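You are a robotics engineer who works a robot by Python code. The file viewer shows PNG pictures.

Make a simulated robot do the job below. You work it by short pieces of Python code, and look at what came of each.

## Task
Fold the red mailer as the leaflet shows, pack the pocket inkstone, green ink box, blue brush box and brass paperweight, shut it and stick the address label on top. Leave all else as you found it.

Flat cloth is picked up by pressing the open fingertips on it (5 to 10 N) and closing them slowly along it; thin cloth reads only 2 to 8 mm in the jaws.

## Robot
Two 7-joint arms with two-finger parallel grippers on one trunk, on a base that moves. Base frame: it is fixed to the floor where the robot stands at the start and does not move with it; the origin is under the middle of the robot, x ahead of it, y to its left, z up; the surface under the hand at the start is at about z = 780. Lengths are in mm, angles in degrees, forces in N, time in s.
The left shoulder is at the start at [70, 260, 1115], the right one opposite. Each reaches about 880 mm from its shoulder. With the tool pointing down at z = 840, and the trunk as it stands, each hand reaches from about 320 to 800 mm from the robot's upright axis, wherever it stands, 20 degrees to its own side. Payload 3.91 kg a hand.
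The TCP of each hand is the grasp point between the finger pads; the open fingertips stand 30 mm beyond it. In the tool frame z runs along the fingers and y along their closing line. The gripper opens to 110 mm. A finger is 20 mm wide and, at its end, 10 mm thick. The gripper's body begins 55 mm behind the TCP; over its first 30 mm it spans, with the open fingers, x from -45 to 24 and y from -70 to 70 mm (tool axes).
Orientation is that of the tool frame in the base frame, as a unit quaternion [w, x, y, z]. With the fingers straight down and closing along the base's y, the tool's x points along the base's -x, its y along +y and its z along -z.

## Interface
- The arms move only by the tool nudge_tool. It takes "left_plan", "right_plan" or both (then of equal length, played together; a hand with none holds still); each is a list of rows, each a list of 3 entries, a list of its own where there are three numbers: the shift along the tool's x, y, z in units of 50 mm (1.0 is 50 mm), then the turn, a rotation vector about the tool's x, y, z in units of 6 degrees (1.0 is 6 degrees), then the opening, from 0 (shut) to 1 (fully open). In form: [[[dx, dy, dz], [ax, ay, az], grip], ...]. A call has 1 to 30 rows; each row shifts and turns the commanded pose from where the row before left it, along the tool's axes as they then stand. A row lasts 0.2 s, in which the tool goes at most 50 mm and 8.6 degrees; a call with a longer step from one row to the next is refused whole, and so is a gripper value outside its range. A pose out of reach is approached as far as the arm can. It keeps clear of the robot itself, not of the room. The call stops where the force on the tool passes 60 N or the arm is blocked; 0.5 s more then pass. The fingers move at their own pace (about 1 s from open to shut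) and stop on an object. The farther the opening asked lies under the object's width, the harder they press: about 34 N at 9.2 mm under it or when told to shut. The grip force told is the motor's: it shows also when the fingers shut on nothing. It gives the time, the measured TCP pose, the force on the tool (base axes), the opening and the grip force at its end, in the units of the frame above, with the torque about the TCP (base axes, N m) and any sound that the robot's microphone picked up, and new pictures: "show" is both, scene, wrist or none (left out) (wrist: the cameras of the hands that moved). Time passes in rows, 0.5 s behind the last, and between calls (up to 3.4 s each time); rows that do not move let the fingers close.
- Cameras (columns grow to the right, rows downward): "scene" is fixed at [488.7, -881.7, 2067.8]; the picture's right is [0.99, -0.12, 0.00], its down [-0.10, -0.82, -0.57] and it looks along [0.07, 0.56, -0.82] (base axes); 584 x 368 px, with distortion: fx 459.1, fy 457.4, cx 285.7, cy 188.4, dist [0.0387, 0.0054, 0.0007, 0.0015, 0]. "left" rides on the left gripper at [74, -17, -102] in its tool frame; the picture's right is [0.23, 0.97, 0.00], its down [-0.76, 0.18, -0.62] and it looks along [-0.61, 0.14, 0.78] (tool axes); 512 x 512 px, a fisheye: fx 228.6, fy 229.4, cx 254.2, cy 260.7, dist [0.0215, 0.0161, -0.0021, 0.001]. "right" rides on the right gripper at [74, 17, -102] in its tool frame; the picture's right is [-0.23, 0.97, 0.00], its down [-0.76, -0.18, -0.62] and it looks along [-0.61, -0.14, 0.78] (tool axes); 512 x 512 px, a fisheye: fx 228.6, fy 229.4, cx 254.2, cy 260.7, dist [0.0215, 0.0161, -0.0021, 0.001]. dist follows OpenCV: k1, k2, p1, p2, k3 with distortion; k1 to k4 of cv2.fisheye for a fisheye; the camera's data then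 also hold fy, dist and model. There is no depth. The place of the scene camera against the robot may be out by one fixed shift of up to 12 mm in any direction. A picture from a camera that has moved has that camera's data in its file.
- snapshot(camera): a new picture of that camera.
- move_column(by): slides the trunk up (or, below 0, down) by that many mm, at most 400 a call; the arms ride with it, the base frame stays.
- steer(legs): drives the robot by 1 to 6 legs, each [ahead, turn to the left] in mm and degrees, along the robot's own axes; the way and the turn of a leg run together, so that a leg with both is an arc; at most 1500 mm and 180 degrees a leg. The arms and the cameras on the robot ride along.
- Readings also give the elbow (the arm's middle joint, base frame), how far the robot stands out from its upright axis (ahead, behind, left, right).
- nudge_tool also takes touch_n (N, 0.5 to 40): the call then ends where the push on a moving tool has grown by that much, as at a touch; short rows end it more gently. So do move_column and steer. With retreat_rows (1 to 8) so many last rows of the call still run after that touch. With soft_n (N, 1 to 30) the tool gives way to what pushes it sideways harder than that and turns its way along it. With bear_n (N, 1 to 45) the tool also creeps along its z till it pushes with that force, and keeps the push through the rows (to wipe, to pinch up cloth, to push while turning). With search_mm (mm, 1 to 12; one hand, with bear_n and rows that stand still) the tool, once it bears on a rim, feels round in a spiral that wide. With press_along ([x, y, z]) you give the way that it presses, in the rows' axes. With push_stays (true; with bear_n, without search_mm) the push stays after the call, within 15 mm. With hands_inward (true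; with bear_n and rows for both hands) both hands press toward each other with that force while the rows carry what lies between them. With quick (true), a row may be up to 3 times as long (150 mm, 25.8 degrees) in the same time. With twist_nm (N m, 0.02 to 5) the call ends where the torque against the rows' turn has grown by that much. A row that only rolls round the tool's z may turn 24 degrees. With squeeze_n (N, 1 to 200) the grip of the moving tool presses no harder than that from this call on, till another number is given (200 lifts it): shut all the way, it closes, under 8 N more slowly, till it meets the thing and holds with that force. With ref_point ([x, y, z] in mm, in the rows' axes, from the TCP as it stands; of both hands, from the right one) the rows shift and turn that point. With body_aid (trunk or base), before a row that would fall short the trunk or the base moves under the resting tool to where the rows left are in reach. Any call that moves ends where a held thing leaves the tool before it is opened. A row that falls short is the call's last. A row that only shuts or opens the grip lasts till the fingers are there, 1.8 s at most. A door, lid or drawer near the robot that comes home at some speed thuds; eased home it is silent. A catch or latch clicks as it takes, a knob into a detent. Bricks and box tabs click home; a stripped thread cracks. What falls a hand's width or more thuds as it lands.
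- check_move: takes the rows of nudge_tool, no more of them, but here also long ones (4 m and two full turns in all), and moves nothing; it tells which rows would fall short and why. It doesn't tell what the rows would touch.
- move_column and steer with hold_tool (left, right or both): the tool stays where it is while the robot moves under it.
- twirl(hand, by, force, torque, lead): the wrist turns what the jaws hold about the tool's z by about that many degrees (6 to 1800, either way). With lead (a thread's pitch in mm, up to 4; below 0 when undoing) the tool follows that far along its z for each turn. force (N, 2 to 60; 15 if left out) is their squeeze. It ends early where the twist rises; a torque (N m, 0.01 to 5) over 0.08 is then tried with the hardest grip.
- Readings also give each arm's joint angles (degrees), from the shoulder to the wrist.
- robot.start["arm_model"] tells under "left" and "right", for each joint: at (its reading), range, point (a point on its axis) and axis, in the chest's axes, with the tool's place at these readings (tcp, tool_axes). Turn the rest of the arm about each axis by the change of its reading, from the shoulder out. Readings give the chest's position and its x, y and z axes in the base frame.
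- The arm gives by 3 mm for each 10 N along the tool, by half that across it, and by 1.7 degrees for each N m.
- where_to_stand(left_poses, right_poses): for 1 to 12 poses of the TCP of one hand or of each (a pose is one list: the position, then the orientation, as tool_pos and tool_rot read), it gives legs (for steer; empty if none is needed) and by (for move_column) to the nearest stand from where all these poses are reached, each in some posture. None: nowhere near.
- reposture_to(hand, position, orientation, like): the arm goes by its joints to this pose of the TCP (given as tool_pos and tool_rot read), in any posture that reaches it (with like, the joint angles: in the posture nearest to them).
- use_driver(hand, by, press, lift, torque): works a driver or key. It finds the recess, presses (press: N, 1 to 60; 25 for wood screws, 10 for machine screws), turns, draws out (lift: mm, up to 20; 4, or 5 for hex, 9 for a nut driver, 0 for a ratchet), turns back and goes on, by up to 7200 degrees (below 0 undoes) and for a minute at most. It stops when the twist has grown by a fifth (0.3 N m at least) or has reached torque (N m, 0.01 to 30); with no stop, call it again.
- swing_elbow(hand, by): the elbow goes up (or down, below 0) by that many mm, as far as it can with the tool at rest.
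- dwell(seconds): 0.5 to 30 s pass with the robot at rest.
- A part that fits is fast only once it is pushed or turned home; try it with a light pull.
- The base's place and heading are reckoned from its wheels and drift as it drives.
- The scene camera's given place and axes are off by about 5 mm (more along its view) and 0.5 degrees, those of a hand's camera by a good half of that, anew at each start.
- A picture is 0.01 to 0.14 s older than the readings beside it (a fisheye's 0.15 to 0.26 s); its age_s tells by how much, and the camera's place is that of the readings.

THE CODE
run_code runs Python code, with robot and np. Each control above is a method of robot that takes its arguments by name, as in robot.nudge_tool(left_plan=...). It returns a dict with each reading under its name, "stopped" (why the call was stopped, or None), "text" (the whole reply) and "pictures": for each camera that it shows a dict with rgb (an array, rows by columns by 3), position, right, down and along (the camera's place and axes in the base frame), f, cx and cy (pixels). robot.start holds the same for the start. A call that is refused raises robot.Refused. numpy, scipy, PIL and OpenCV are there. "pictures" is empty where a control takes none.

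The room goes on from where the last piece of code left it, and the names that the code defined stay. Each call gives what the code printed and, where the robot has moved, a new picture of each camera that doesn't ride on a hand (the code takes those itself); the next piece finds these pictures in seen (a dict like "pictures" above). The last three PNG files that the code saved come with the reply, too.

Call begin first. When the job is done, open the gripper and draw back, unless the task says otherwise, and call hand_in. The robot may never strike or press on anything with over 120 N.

Request:
begin()

```text
The code runs in /workdir/runs/start0.
t: 0.0
left_tool_pos: [579.0, 255.1, 1053.2]
left_tool_rot: [0.0, 0.0, 1.0, 0.0]
left_wrist_force: [-0.7, -0.3, 1.4]
left_moment: [0.01, -0.02, -0.04]
left_finger_gap: 109.9
left_gripper_force: 0.1
left_joint angles: [125.6, 23.1, -118.1, 80.8, -83.6, 33.9, 141.4]
left_elbow: [370.0, 385.4, 1315.5]
right_tool_pos: [566.7, -280.4, 1077.0]
right_tool_rot: [-0.001, 0.0, 1.0, 0.0]
right_wrist_force: [-0.4, -0.1, 0.8]
right_moment: [-0.02, 0.0, 0.0]
right_finger_gap: 109.9
right_gripper_force: 0.1
right_joint angles: [130.3, 25.3, -121.7, 82.5, -83.6, 36.9, 139.0]
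right_elbow: [349.8, -397.7, 1328.3]
trunk travel left (down, up): [-625.0, 315.0]
robot x, y, heading: [2.9, 3.6, 0.2]
stands out: [633.0, 284.0, 466.0, 481.0]
chest position: [0.9, 0.9, 1115.3]
chest axes: [[1.0, 0.0, -0.0002], [0.0, 1.0, 0.0], [0.0002, 0.0, 1.0]]
at 0 s; pictures: scene
```

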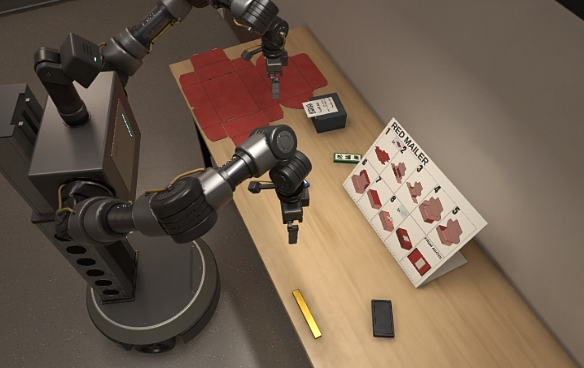

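```python
from PIL import Image
import cv2, json
print(robot.start.keys())
print(robot.start['arm_model'])
for c in ['scene','left','right']:
    r=robot.snapshot(camera=c)
    p=r['pictures'][c]
    print({k:v for k,v in p.items() if k!='rgb'})
    im=Image.fromarray(p['rgb'])
    im=im.resize((im.width*2,im.height*2),Image.LANCZOS)
    im.save(f'{c}.png')
print(r['text'])
```

```text
dict_keys(['stopped', 'text', 't', 'left_tool_pos', 'left_tool_rot', 'left_wrist_force', 'left_moment', 'left_finger_gap', 'left_gripper_force', 'left_joint angles', 'left_elbow', 'right_tool_pos', 'right_tool_rot', 'right_wrist_force', 'right_moment', 'right_finger_gap', 'right_gripper_force', 'right_joint angles', 'right_elbow', 'trunk travel left (down, up)', 'robot x, y, heading', 'stands out', 'chest position', 'chest axes', 'pictures', 'arm_model'])
{'left': {'at': [125.64, 23.13, -118.06, 80.78, -83.65, 33.92, 141.38], 'range': [[-66.0, 170.0], [-23.0, 147.0], [-147.0, 147.0], [2.0, 144.0], [-84.0, 84.0], [-115.0, 115.0], [-172.0, 172.0]], 'point': [[69.8, 187.8, 0.1], [69.8, 260.2, 0.1], [154.6, 304.8, 60.9], [369.8, 383.7, 197.3], [545.0, 228.4, 193.3], [578.8, 255.4, 129.0], [578.8, 255.4, 74.0]], 'axis': [[0.0, -1.0, 0.0], [-0.5829, 0.0, 0.8125], [-0.7472, -0.3929, -0.536], [0.3642, 0.4326, -0.8248], [-0.6485, -0.5178, -0.558], [-0.6241, 0.7814, 0.0001], [0.0002, 0.0, 1.0]], 'slides': [False, False, False, False, False, False, False], 'tcp': [578.8, 255.4, -61.0], 'tool_axes': [[-1.0, 0.0, 0.0002], [0.0, 1.0, 0.0], [-0.0002, 0.0, -1.0]]}, 'right': {'at': [130.25, 25.28, -121.75, 82.51, -83.65, 36.95, 139.01], 'range': [[-66.0, 170.0], [-23.0, 147.0], [-147.0, 147.0], [2.0, 144.0], [-84.0, 84.0], [-115.0, 115.0], [-172.0, 172.0]], 'point': [[69.8, -187.8, 0.1], [69.8, -260.1, 0.1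], [148.1, -308.6, 66.4], [350.0, -397.9, 216.1], [531.6, -250.2, 214.0], [566.8, -280.8, 152.1], [566.7, -280.8, 97.1]], 'axis': [[0.0, -1.0, 0.0], [0.6463, 0.0, -0.763], [0.69, -0.4271, 0.5844], [-0.3782, 0.4758, 0.7941], [0.6036, -0.5237, 0.6012], [0.6558, 0.7549, -0.0007], [-0.0004, -0.0006, -1.0]], 'slides': [False, False, False, False, False, False, False], 'tcp': [566.7, -280.9, -37.9], 'tool_axes': [[-1.0, -0.0001, 0.0004], [-0.0001, 1.0, -0.0006], [-0.0004, -0.0006, -1.0]]}}
{'position': array([ 488.7, -881.7, 2067.8]), 'right': array([ 0.9927, -0.1209,  0.    ]), 'down': array([-0.0994, -0.8162, -0.5692]), 'along': array([ 0.0688,  0.565 , -0.8222]), 'f': 459.1, 'cx': 285.7, 'cy': 188.4, 'fy': 457.4, 'dist': array([0.0387, 0.0054, 0.0007, 0.0015, 0.    ]), 'model': 'radial', 'age_s': 0.113}
{'position': array([ 505.6,  238.3, 1156.9]), 'right': array([-2.279e-01,  9.737e-01, -1.000e-04]), 'down': array([0.7614, 0.1782, 0.6234]), 'along': array([ 0.607 ,  0.142 , -0.7819]), 'f': 228.6, 'cx': 254.2, 'cy': 260.7, 'fy': 229.4, 'dist': array([ 0.0215,  0.0161, -0.0021,  0.001 ]), 'model': 'fisheye', 'age_s': 0.229}
{'position': array([ 493.5, -262.8, 1179.9]), 'right': array([2.265e-01, 9.741e-01, 7.000e-04]), 'down': array([ 0.7619, -0.1776,  0.6228]), 'along': array([ 0.6068, -0.1405, -0.7824]), 'f': 228.6, 'cx': 254.2, 'cy': 260.7, 'fy': 229.4, 'dist': array([ 0.0215,  0.0161, -0.0021,  0.001 ]), 'model': 'fisheye', 'age_s': 0.17}
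taken
at 0 s; pictures: scene.png, left.png, right.png
```

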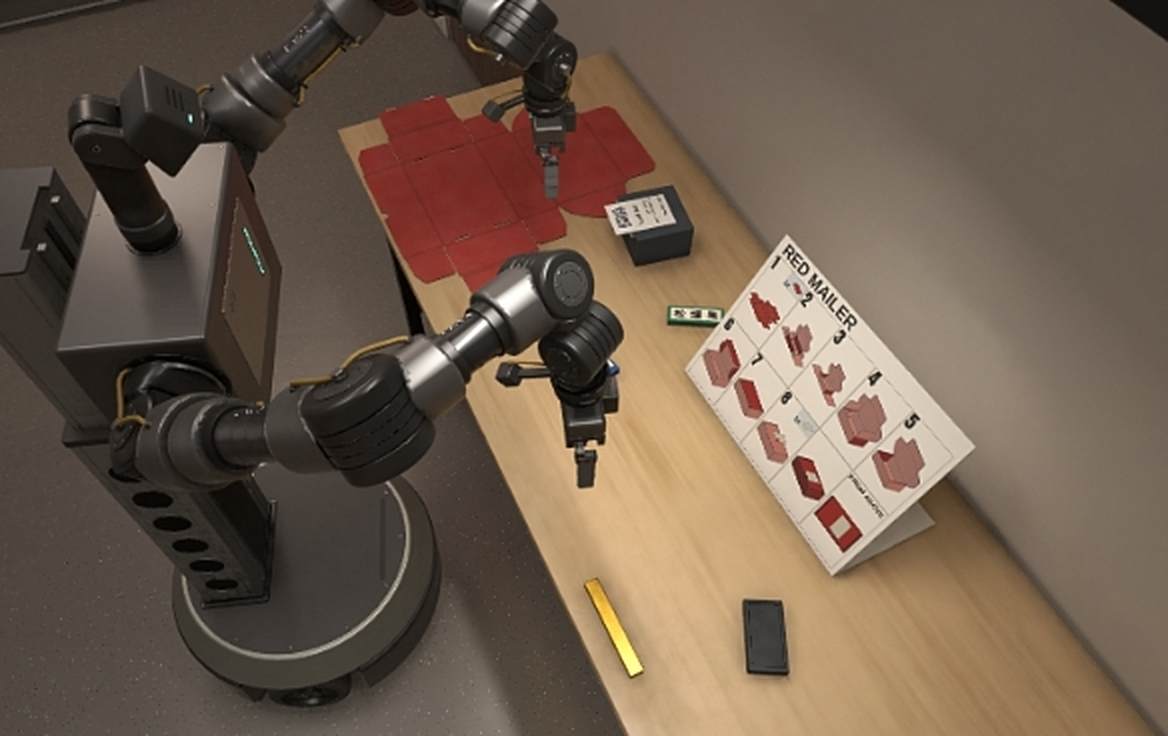

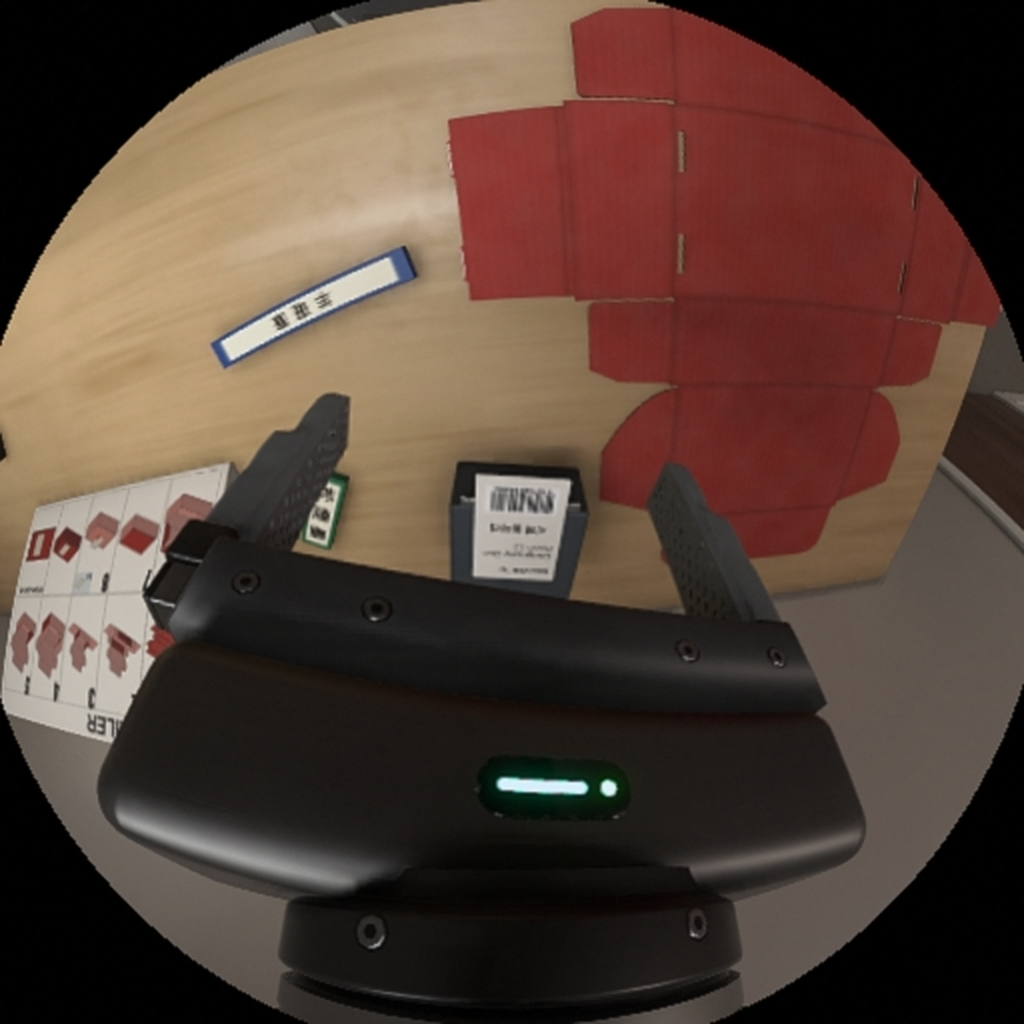

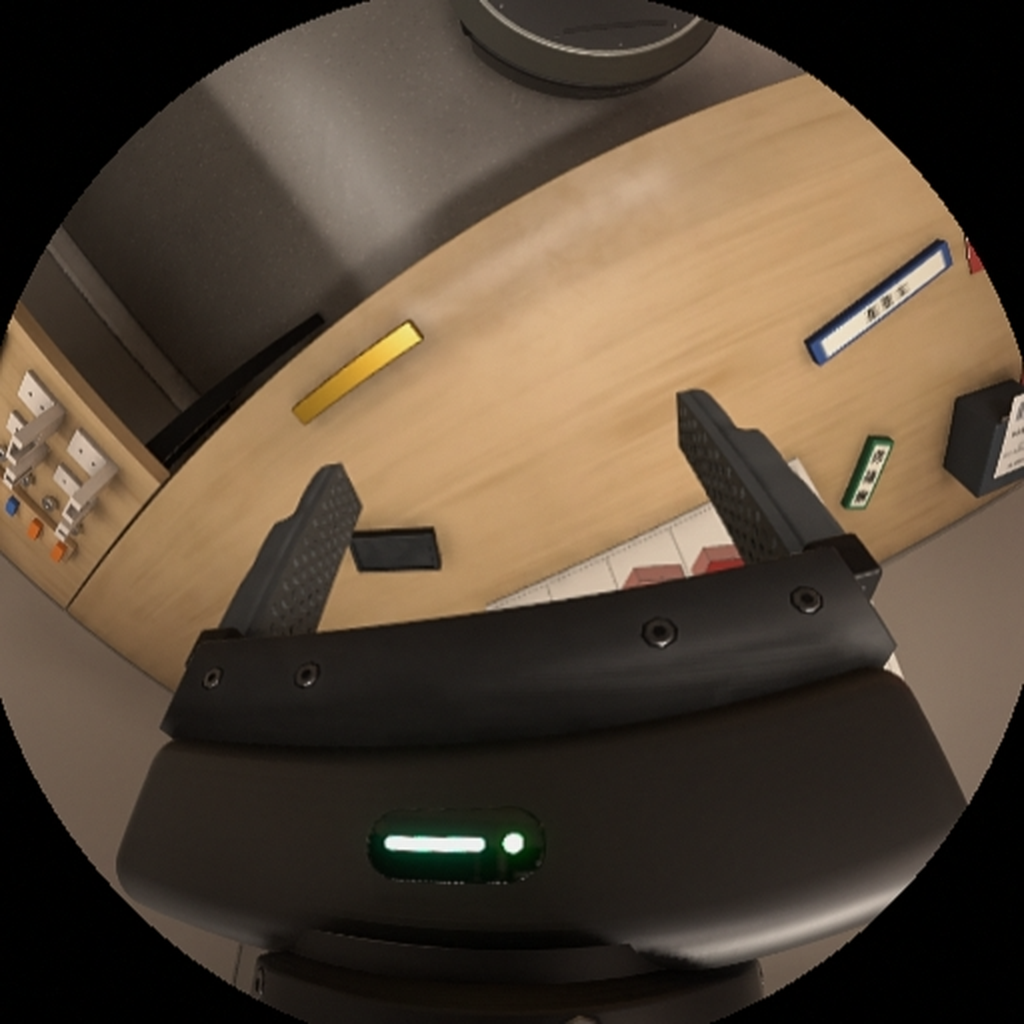

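```python
lib = r'''
import numpy as np, cv2
from PIL import Image, ImageDraw
from scipy.spatial.transform import Rotation as Rot, Slerp
def q2R(q): return Rot.from_quat([q[1],q[2],q[3],q[0]]).as_matrix()
def R2q(R):
    q=Rot.from_matrix(R).as_quat(); return [float(q[3]),float(q[0]),float(q[1]),float(q[2])]
def project(p,P):
    P=np.asarray(P,float); sh=P.shape[:-1]; P=P.reshape(-1,3)
    d=P-p['position']; x=d@p['right']; y=d@p['down']; z=d@p['along']
    k=p['dist']
    if p['model']=='fisheye':
        r=np.hypot(x,y); th=np.arctan2(r,z)
        td=th*(1+k[0]*th**2+k[1]*th**4+k[2]*th**6+k[3]*th**8)
        s=td/np.maximum(r,1e-9); u=p['f']*x*s+p['cx']; v=p['fy']*y*s+p['cy']
        bad=th>1.35; u[bad]=-1000; v[bad]=-1000
    else:
        a=x/z;b=y/z;r2=a*a+b*b; g=1+k[0]*r2+k[1]*r2**2+k[4]*r2**3
        u=p['f']*(a*g+2*k[2]*a*b+k[3]*(r2+2*a*a))+p['cx']; v=p['fy']*(b*g+k[2]*(r2+2*b*b)+2*k[3]*a*b)+p['cy']
    return np.stack([u,v],-1).reshape(sh+(2,))
def ray(p,u,v):
    k=p['dist']; a=(u-p['cx'])/p['f']; b=(v-p['cy'])/p['fy']
    if p['model']=='fisheye':
        td=np.hypot(a,b); th=td
        for i in range(30): th=td/(1+k[0]*th**2+k[1]*th**4+k[2]*th**6+k[3]*th**8)
        s=np.sin(th)/max(td,1e-9); d=np.array([a*s,b*s,np.cos(th)])
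    else:
        K=np.array([[p['f'],0,p['cx']],[0,p['fy'],p['cy']],[0,0,1]])
        ab=cv2.undistortPoints(np.array([[[u,v]]],float),K,np.array(k))[0,0]; d=np.array([ab[0],ab[1],1.])
    d=d[0]*p['right']+d[1]*p['down']+d[2]*p['along']
    return d/np.linalg.norm(d)
def hit(p,u,v,z=780):
    d=ray(p,u,v); return p['position']+d*(z-p['position'][2])/d[2]
def tri(obs):
    A=np.zeros((3,3));b=np.zeros(3)
    for p,u,v in obs:
        d=ray(p,u,v); M=np.eye(3)-np.outer(d,d); A+=M; b+=M@p['position']
    X=np.linalg.solve(A,b)
    return X,[np.round(project(p,X)-[u,v],1) for p,u,v in obs]
def ortho(p,x0,x1,y0,y1,z=780,s=1.5,grid=50,name=None):
    # picture: up = +x, left = +y
    xs=x1-np.arange(int((x1-x0)*s))/s; ys=y1-np.arange(int((y1-y0)*s))/s
    X,Y=np.meshgrid(xs,ys,indexing='ij'); P=np.stack([X,Y,np.full_like(X,z)],-1)
    uv=project(p,P).astype(np.float32)
    im=Image.fromarray(cv2.remap(p['rgb'],uv[...,0],uv[...,1],cv2.INTER_CUBIC))
    if grid:
        d=ImageDraw.Draw(im,'RGBA')
        for x in range(int(np.ceil(x0/grid)*grid),int(x1),grid):
            d.line([(0,(x1-x)*s),(im.width,(x1-x)*s)],fill=(0,255,255,70)); d.text((2,(x1-x)*s),str(x),fill=(255,255,0))
        for y in range(int(np.ceil(y0/grid)*grid),int(y1),grid):
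            d.line([((y1-y)*s,0),((y1-y)*s,im.height)],fill=(0,255,255,70)); d.text(((y1-y)*s+2,2),str(y),fill=(255,255,0))
    if name: im.save(name)
    return im
def pview(p,target,fov=50,size=900,up=(0,0,1),name=None):
    a=np.asarray(target,float)-p['position']; a/=np.linalg.norm(a)
    r=np.cross(a,up); r/=np.linalg.norm(r); dn=np.cross(a,r)
    f=size/2/np.tan(np.radians(fov/2)); g=(np.arange(size)-size/2)/f
    U,V=np.meshgrid(g,g); P=p['position']+100*(a+U[...,None]*r+V[...,None]*dn)
    uv=project(p,P).astype(np.float32)
    im=Image.fromarray(cv2.remap(p['rgb'],uv[...,0],uv[...,1],cv2.INTER_CUBIC))
    if name: im.save(name)
    return im
def save(p,name,s=2,box=None):
    im=Image.fromarray(p['rgb'])
    if box: im=im.crop(box)
    im=im.resize((int(im.width*s),int(im.height*s)),Image.BICUBIC); im.save(name); return im
'''
open('lib.py','w').write(lib); exec(lib)
def snap(c): return robot.snapshot(camera=c)['pictures'][c]
S0=snap('scene');L0=snap('left');R0=snap('right')
ortho(S0,250,1100,-750,950,s=0.8,grid=100,name='a.png')
ortho(L0,300,1000,-100,900,s=1.2,name='b.png')
ortho(R0,300,1000,-700,300,s=1.2,name='c.png')
```

```text
at 0 s; pictures: a.png, b.png, c.png
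```

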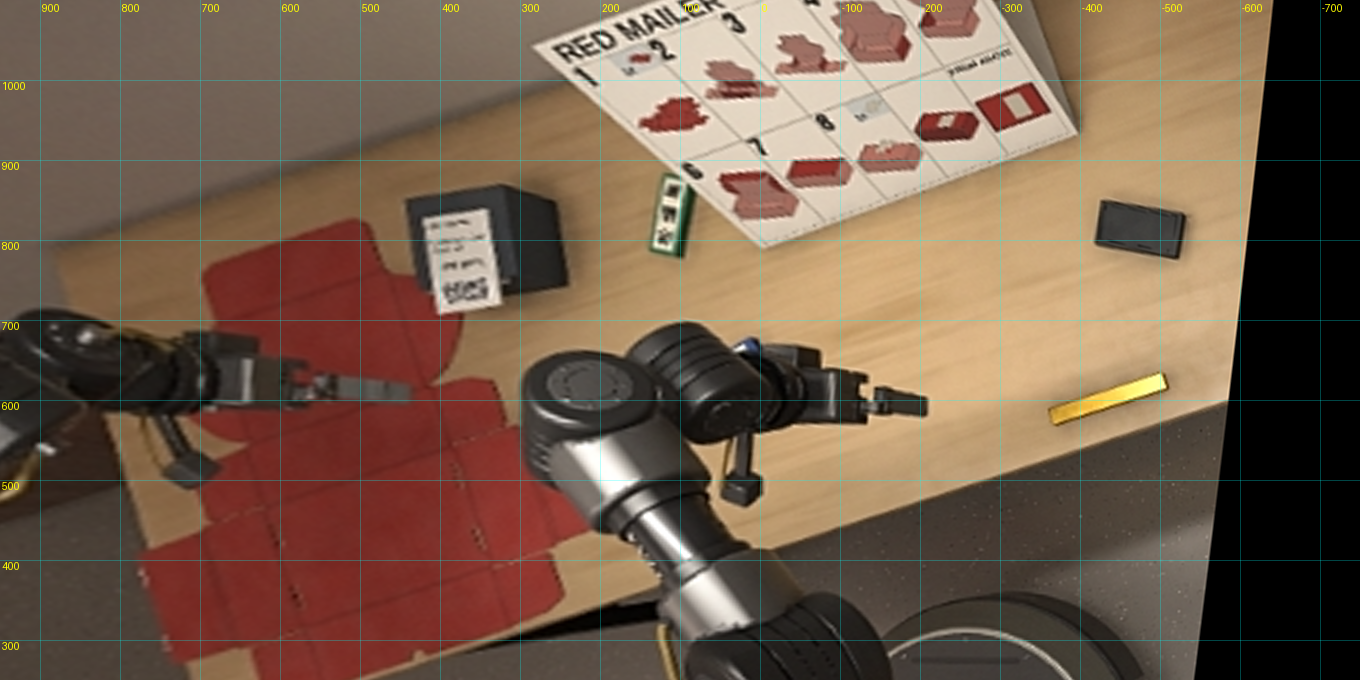

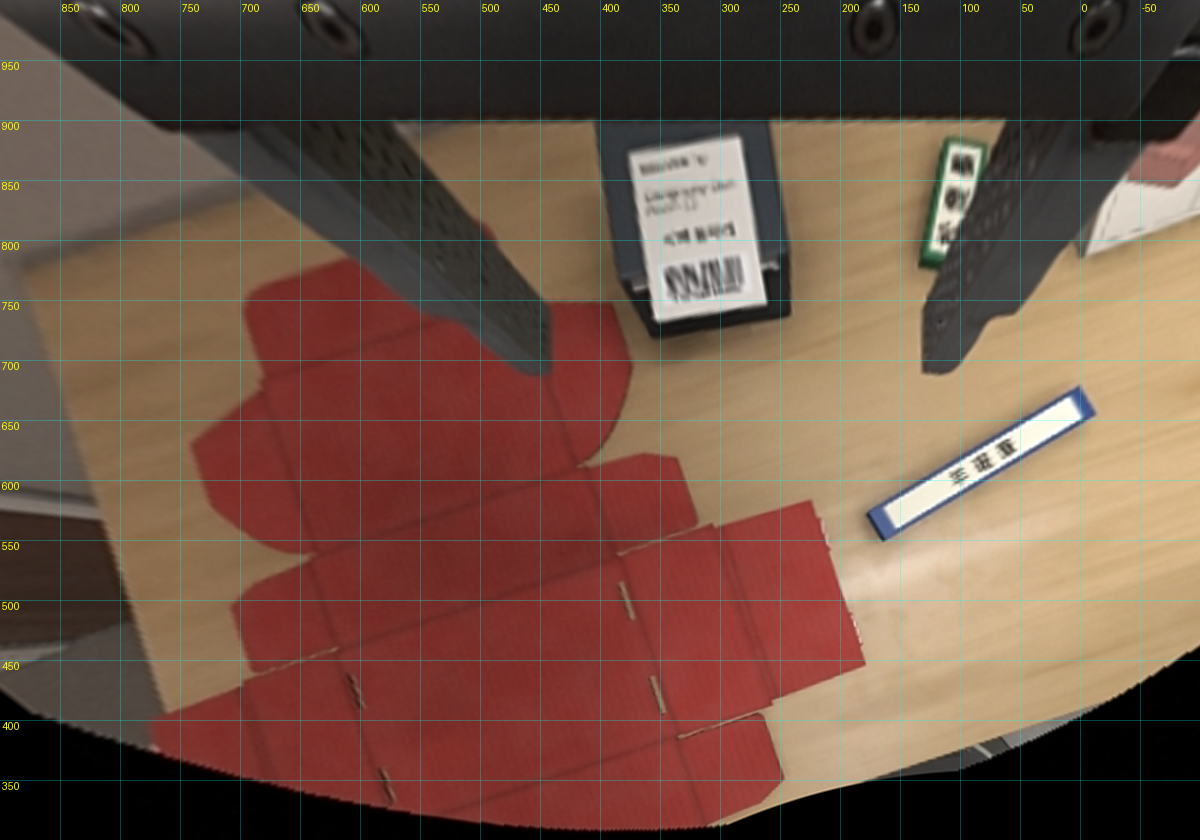

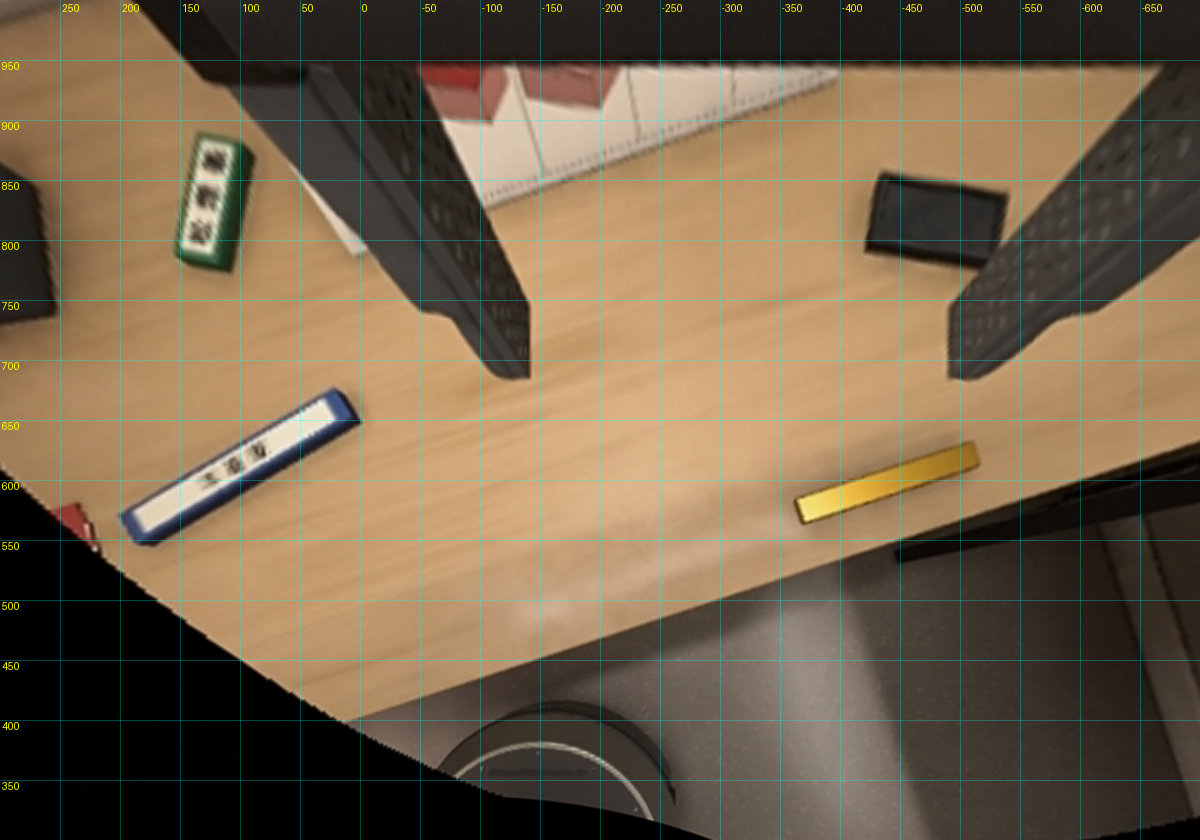

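```python
lib2 = r'''
ST={'r':robot.start}
GR={'left':1.0,'right':1.0}
def upd(r):
    if 'left_tool_pos' in r: ST['r']=r
    return r
def pose(h):
    r=ST['r']; return np.array(r[h+'_tool_pos'],float), q2R(r[h+'_tool_rot'])
def brief(r=None,hs=('left','right')):
    r=r or ST['r']
    print('t',r.get('t'),'stopped:',r.get('stopped'))
    for h in hs:
        R=q2R(r[h+'_tool_rot'])
        print(' ',h,np.round(r[h+'_tool_pos'],1),'z',np.round(R[:,2],2),'y',np.round(R[:,1],2),'F',r[h+'_wrist_force'],'gap',r[h+'_finger_gap'],'gf',r[h+'_gripper_force'],'J',r[h+'_joint angles'])
    ks=[k for k in r if k not in robot.start]
    for k in ks: print('  ',k,':',r[k])
def rows_between(p0,R0,p1,R1,g,n=None,step=40,astep=7):
    d=np.linalg.norm(p1-p0); rv=Rot.from_matrix(R0.T@R1).as_rotvec(); a=np.degrees(np.linalg.norm(rv))
    if n is None: n=max(1,int(np.ceil(d/step-1e-6)),int(np.ceil(a/astep-1e-6)))
    rows=[];R=R0
    for i in range(n):
        rows.append([list(map(float,R.T@(p1-p0)/n/50)),list(map(float,np.degrees(rv)/n/6)),float(g)])
        R=R@Rot.from_rotvec(rv/n).as_matrix()
    return rows
def Rz(a): return Rot.from_euler('z',a,degrees=True).as_matrix()
def Rx(a): return Rot.from_euler('x',a,degrees=True).as_matrix()
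def Ry(a): return Rot.from_euler('y',a,degrees=True).as_matrix()
RD=np.diag([-1.,1,-1])
def frame(z,y):
    z=np.array(z,float);z/=np.linalg.norm(z);y=np.array(y,float);y=y-z*(y@z);y/=np.linalg.norm(y)
    return np.stack([np.cross(y,z),y,z],1)
'''
open('lib2.py','w').write(lib2); exec(lib2)
BL=hit(S0,686/2,371/2); BR=hit(S0,835/2,575/2); print(BL,BR,np.linalg.norm(BL-BR))
e=(BR-BL)/np.linalg.norm(BR-BL)
for B,(u,v) in [(BL,(786/2,235/2)),(BR,(975/2,447/2))]:
    d=ray(S0,u,v); t=((B-S0['position'])@e)/(d@e); T=S0['position']+t*d; print(T,np.linalg.norm(T-B))
p,R=pose('right')
Rt=Rz(19)@Ry(-50)@RD
rows=rows_between(p,R,np.array([760,-220,1040.]),Rt,1)
print(Rt); print(robot.check_move(right_plan=rows)['text'])
```

```text
[792.61912784  -8.40839154 780.        ] [ 939.16101738 -397.98157287  780.        ] 416.2232441891028
[ 928.19104856   42.58835665 1044.13884384] 301.2469798081837
[1074.12246602 -347.21445992 1040.88187671] 298.07926122352774
[[-0.60776763 -0.32556815  0.72430925]
 [-0.20927118  0.94551858  0.24939968]
 [-0.76604444  0.         -0.64278761]]
every row is in reach
at 0 s; pictures: scene
```

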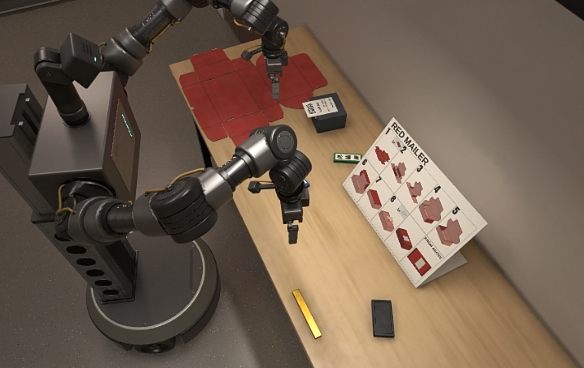

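```python
def goto(h,p1,R1=None,g=None,n=None,step=40,astep=7,**kw):
    p0,R0=pose(h)
    if R1 is None: R1=R0
    if g is not None: GR[h]=g
    rows=rows_between(p0,R0,np.array(p1,float),R1,GR[h],n,step,astep)
    for i in range(0,len(rows),30):
        r=upd(robot.nudge_tool(**{h+'_plan':rows[i:i+30]},**kw))
        if r['stopped']: print('STOP',r['stopped']); break
    return r
Rt=Rz(20)@Ry(-55)@RD
r=goto('right',[840,-215,1030],Rt); brief(); print(r['text'])
P=snap('right')
def rect(p,O,ex,ey,w,h,s,name=None,m=0):
    U,V=np.meshgrid(np.arange(int(w*s))/s,np.arange(int(h*s))/s)
    X=O+U[...,None]*ex+V[...,None]*ey
    uv=project(p,X).astype(np.float32)
    im=Image.fromarray(cv2.remap(p['rgb'],uv[...,0],uv[...,1],cv2.INTER_CUBIC))
    if name: im.save(name)
    return im
TL=np.array([928.,43,1043]); ex=e; ey=(BL-TL)/np.linalg.norm(BL-TL)
rect(P,TL-10*ex-10*ey,ex,ey,440,320,3,'a.png'); save(P,'b.png')
```

```text
t 2.4 stopped: None
  left [ 579.3  255.4 1052.9] z [ 0.  0. -1.] y [0. 1. 0.] F [0.3, 0.3, -0.1] gap 109.9 gf 0.1 J [125.7, 23.1, -118.1, 80.7, -83.7, 34.0, 141.3]
  right [ 841.4 -216.8 1030.2] z [ 0.77  0.28 -0.57] y [-0.34  0.94 -0.  ] F [0.2, -0.1, 0.1] gap 109.9 gf 0.0 J [107.0, 22.6, -118.0, 58.4, -27.4, 3.1, 117.7]
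   right joints allow a turn about the tool's z of : [330.0, -310.0]
t: 2.4
left_tool_pos: [579.3, 255.4, 1052.9]
left_tool_rot: [0.0, 0.0, 1.0, 0.0]
left_wrist_force: [0.3, 0.3, -0.1]
left_moment: [0.01, -0.01, -0.03]
left_finger_gap: 109.9
left_gripper_force: 0.1
left_joint angles: [125.7, 23.1, -118.1, 80.7, -83.7, 34.0, 141.3]
left_elbow: [369.4, 380.9, 1310.8]
right_tool_pos: [841.4, -216.8, 1030.2]
right_tool_rot: [0.455, -0.154, 0.874, 0.079]
right_wrist_force: [0.2, -0.1, 0.1]
right_moment: [0.04, 0.0, -0.03]
right_finger_gap: 109.9
right_gripper_force: 0.0
right_joint angles: [107.0, 22.6, -118.0, 58.4, -27.4, 3.1, 117.7]
right_elbow: [418.5, -380.5, 1205.7]
right joints allow a turn about the tool's z of: [330.0, -310.0]
trunk travel left (down, up): [-625.0, 315.0]
robot x, y, heading: [2.9, 3.6, 0.2]
stands out: [892.0, 284.0, 466.0, 462.0]
chest position: [0.4, 1.0, 1114.9]
chest axes: [[1.0, -0.0001, -0.0002], [0.0001, 1.0, -0.0003], [0.0002, 0.0003, 1.0]]
at 2 s; pictures: scene, a.png, b.png
```

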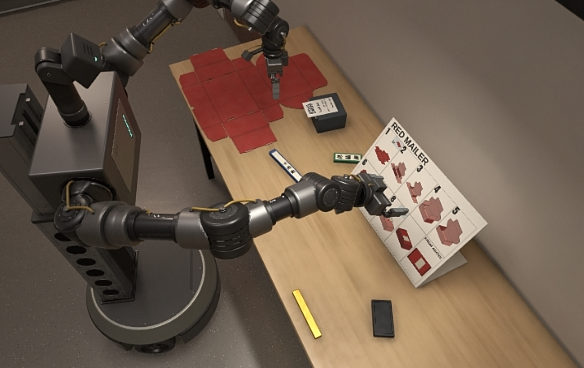

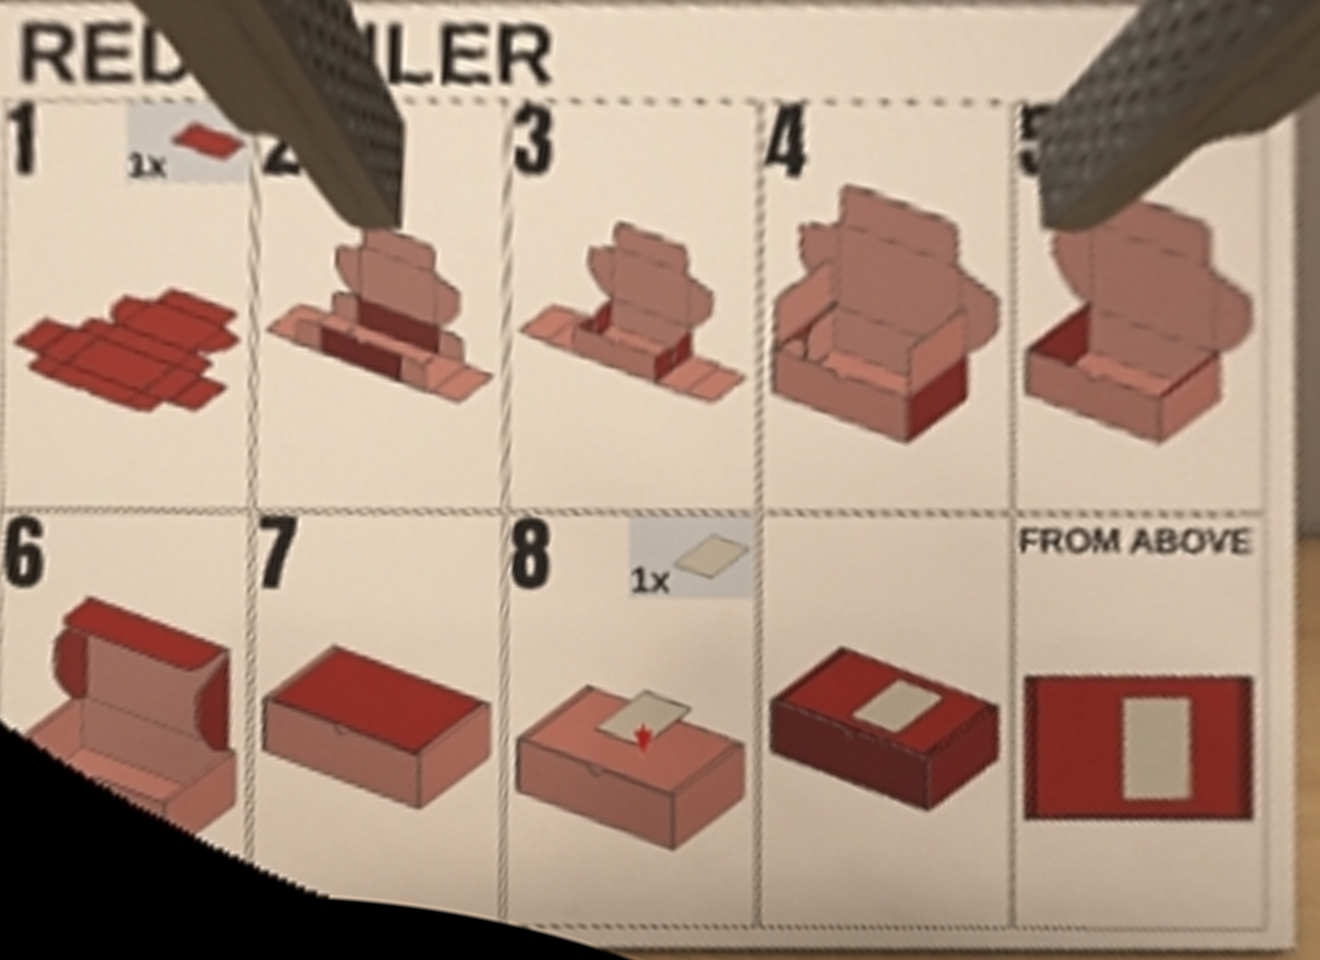

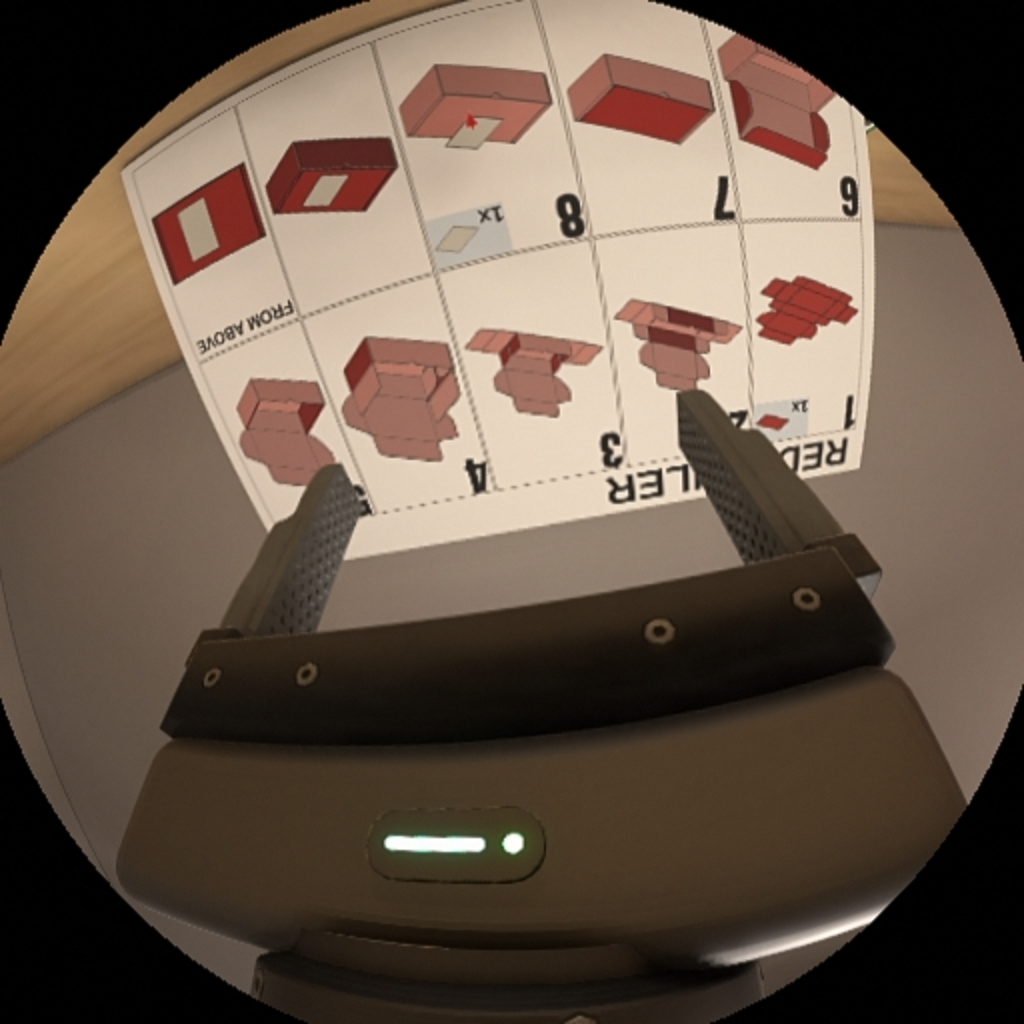

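```python
LF=[P]
Rt=Rz(20)@Ry(-55)@RD
r=goto('right',[820,-110,1020],Rt); brief()
P=snap('right'); LF.append(P)
rect(P,TL-10*ex-10*ey,ex,ey,280,320,4,'a.png')
rect(LF[0],TL+150*ex+30*ey,ex,ey,280,140,5,'b.png')
```

```text
t 3.4 stopped: None
  left [ 579.2  256.2 1053.1] z [ 0.  0. -1.] y [0. 1. 0.] F [0.0, 0.1, 0.3] gap 109.9 gf 0.0 J [125.6, 23.1, -118.1, 80.7, -83.6, 33.9, 141.3]
  right [ 818.8 -110.8 1018.9] z [ 0.77  0.28 -0.57] y [-0.34  0.94 -0.  ] F [0.7, -0.4, 0.5] gap 109.9 gf 0.0 J [107.2, 14.3, -117.3, 64.0, -30.1, -6.8, 126.6]
   right joints allow a turn about the tool's z of : [220.0, -320.0]
at 3 s; pictures: scene, a.png, b.png
```

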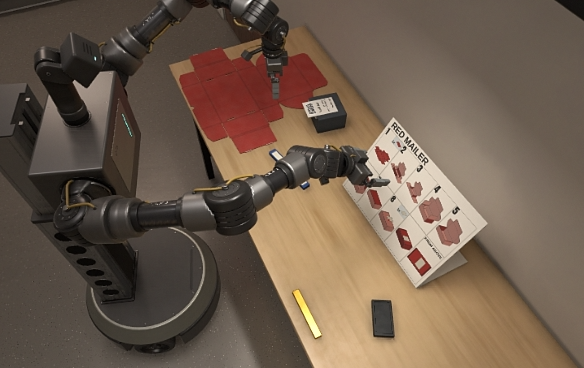

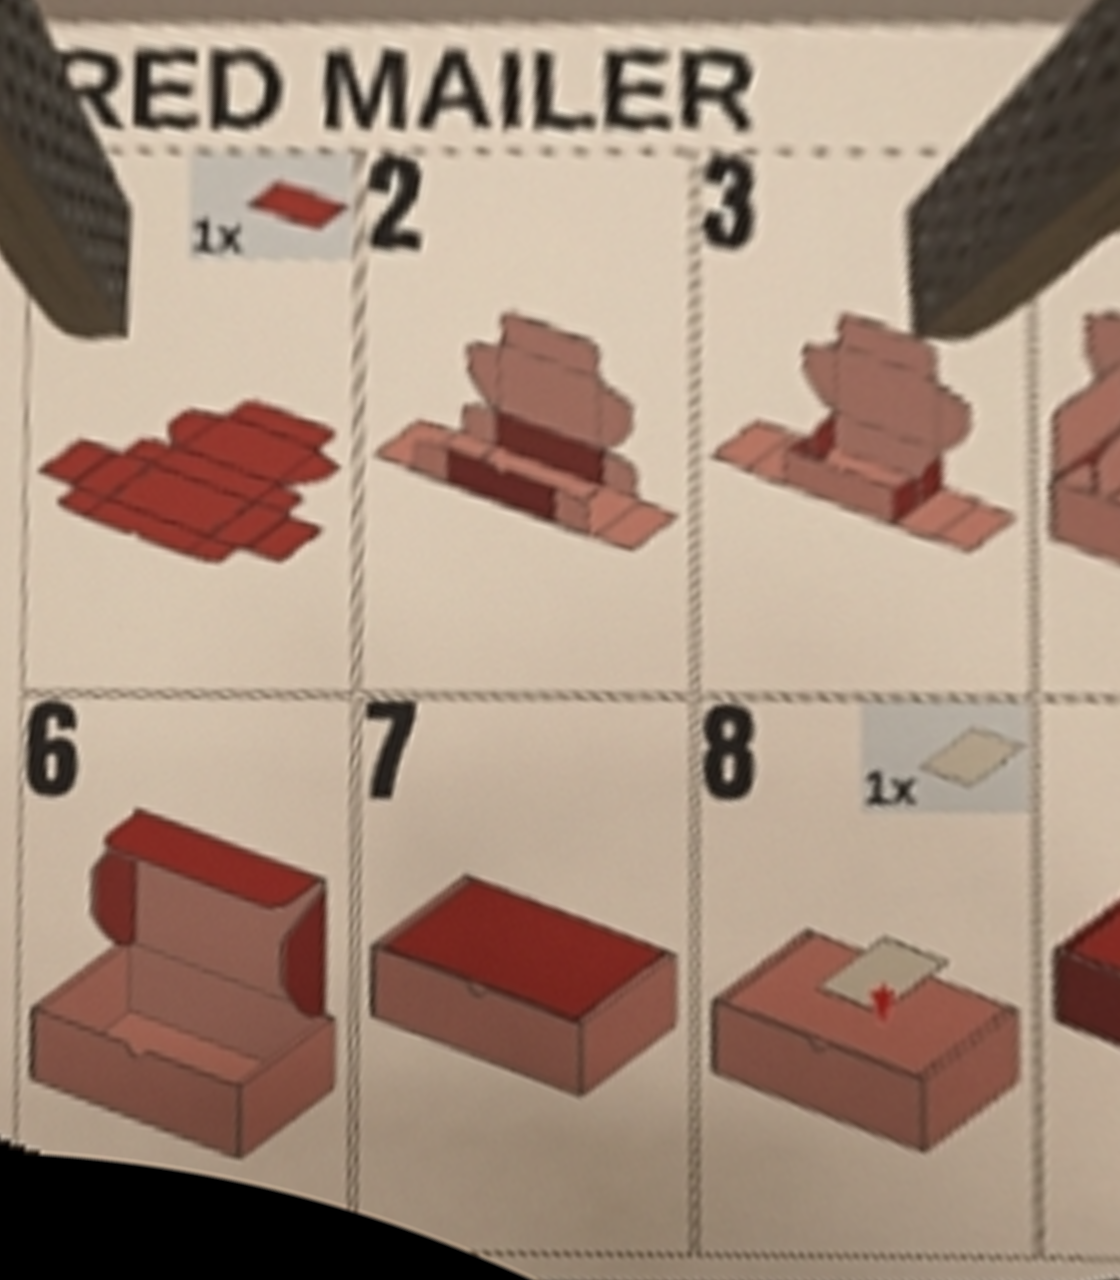

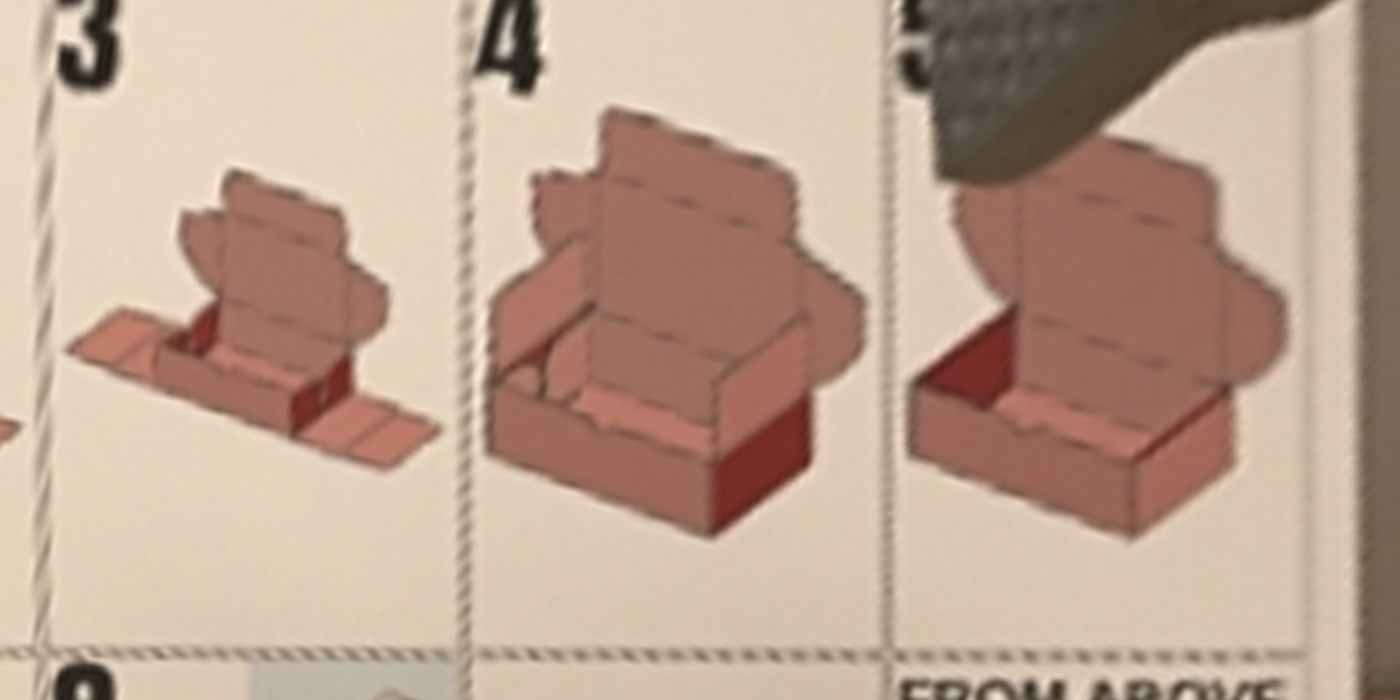

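```python
r=goto('right',[560,-260,1060],RD); brief()
r=upd(robot.steer(legs=[[0,-72],[-320,0],[0,90.2]])); print(r['text'])
```

```text
t 5.7 stopped: None
  left [ 578.4  254.5 1053.6] z [-0.  0. -1.] y [0. 1. 0.] F [-0.6, 0.6, 0.5] gap 109.9 gf 0.1 J [125.6, 23.1, -118.1, 80.8, -83.6, 33.9, 141.4]
  right [ 559.3 -259.4 1063.1] z [ 0.  0. -1.] y [-0.  1.  0.] F [0.0, 0.3, 0.3] gap 109.9 gf 0.1 J [131.6, 24.1, -124.9, 88.3, -76.2, 37.7, 147.0]
   right joints allow a turn about the tool's z of : [20.0, -330.0]
t: 15.1
left_tool_pos: [418.9, 691.5, 1052.3]
left_tool_rot: [-0.001, -0.123, 0.992, 0.0]
left_wrist_force: [-0.3, 0.2, 0.3]
left_moment: [0.01, -0.01, 0.0]
left_finger_gap: 109.9
left_gripper_force: 0.1
left_joint angles: [125.5, 23.1, -117.9, 80.6, -83.8, 33.8, 141.3]
left_elbow: [184.6, 761.1, 1312.3]
right_tool_pos: [525.1, 187.1, 1062.3]
right_tool_rot: [-0.001, -0.124, 0.992, 0.001]
right_wrist_force: [0.6, 1.0, -0.1]
right_moment: [0.02, -0.01, 0.01]
right_finger_gap: 109.9
right_gripper_force: 0.0
right_joint angles: [131.6, 24.2, -124.7, 88.2, -76.5, 37.8, 146.7]
right_elbow: [353.9, 9.1, 1338.6]
trunk travel left (down, up): [-626.0, 314.0]
robot x, y, heading: [-79.1, 304.2, 14.5]
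stands out: [634.0, 284.0, 466.0, 474.0]
chest position: [-79.4, 302.3, 1115.0]
chest axes: [[0.9694, 0.2456, -0.0003], [-0.2456, 0.9694, -0.0002], [0.0002, 0.0003, 1.0]]
at 15 s; pictures: scene
```

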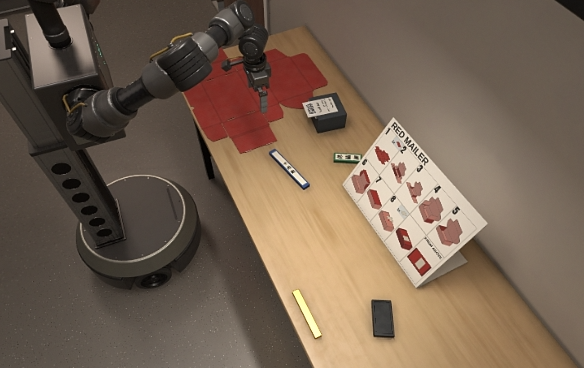

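```python
r=upd(robot.steer(legs=[[0,4.5]])); print(r['robot x, y, heading'])
TH=18.3
TW=Rz(TH)   # table frame -> base
def W(u,v,z): return TW@np.array([u,v,z],float)
def T(p): return TW.T@np.asarray(p,float)
def camT(p):
    q=dict(p)
    for k in ['position','right','down','along']: q[k]=TW.T@p[k]
    return q
def snapT(c): return camT(snap(c))
def goto2(pl,Rl,pr,Rr,gl=None,gr=None,n=None,step=40,astep=7,**kw):
    a,A=pose('left'); b,B=pose('right')
    if gl is not None: GR['left']=gl
    if gr is not None: GR['right']=gr
    if n is None: n=max(len(rows_between(a,A,pl,Rl,1,None,step,astep)),len(rows_between(b,B,pr,Rr,1,None,step,astep)))
    L=rows_between(a,A,pl,Rl,GR['left'],n); R=rows_between(b,B,pr,Rr,GR['right'],n)
    for i in range(0,n,30):
        r=upd(robot.nudge_tool(left_plan=L[i:i+30],right_plan=R[i:i+30],**kw))
        if r['stopped']: print('STOP',r['stopped']); break
    return r
r=goto2(W(560,470,1010),TW@RD,W(560,170,1010),TW@RD); brief()
L=snapT('left');R=snapT('right')
ortho(L,340,1040,-20,760,s=1.5,name='a.png');ortho(R,340,1040,-100,680,s=1.5,name='b.png')
```

```text
[-82.9, 303.1, 18.9]
t 17.7 stopped: None
  left [ 385.2  619.8 1008.2] z [-0.  0. -1.] y [-0.32  0.95  0.  ] F [0.0, 0.6, -1.1] gap 109.9 gf 0.0 J [124.9, 15.5, -118.5, 94.4, -69.6, 32.0, 165.7]
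  right [ 479.2  337.1 1010.7] z [-0.  0. -1.] y [-0.31  0.95  0.  ] F [0.1, -0.1, -0.2] gap 109.9 gf 0.2 J [125.3, 15.2, -118.4, 94.7, -69.1, 32.4, 167.4]
   left joints allow a turn about the tool's z of : [350.0, -10.0]
   right joints allow a turn about the tool's z of : [0.0, -350.0]
at 18 s; pictures: scene, a.png, b.png
```

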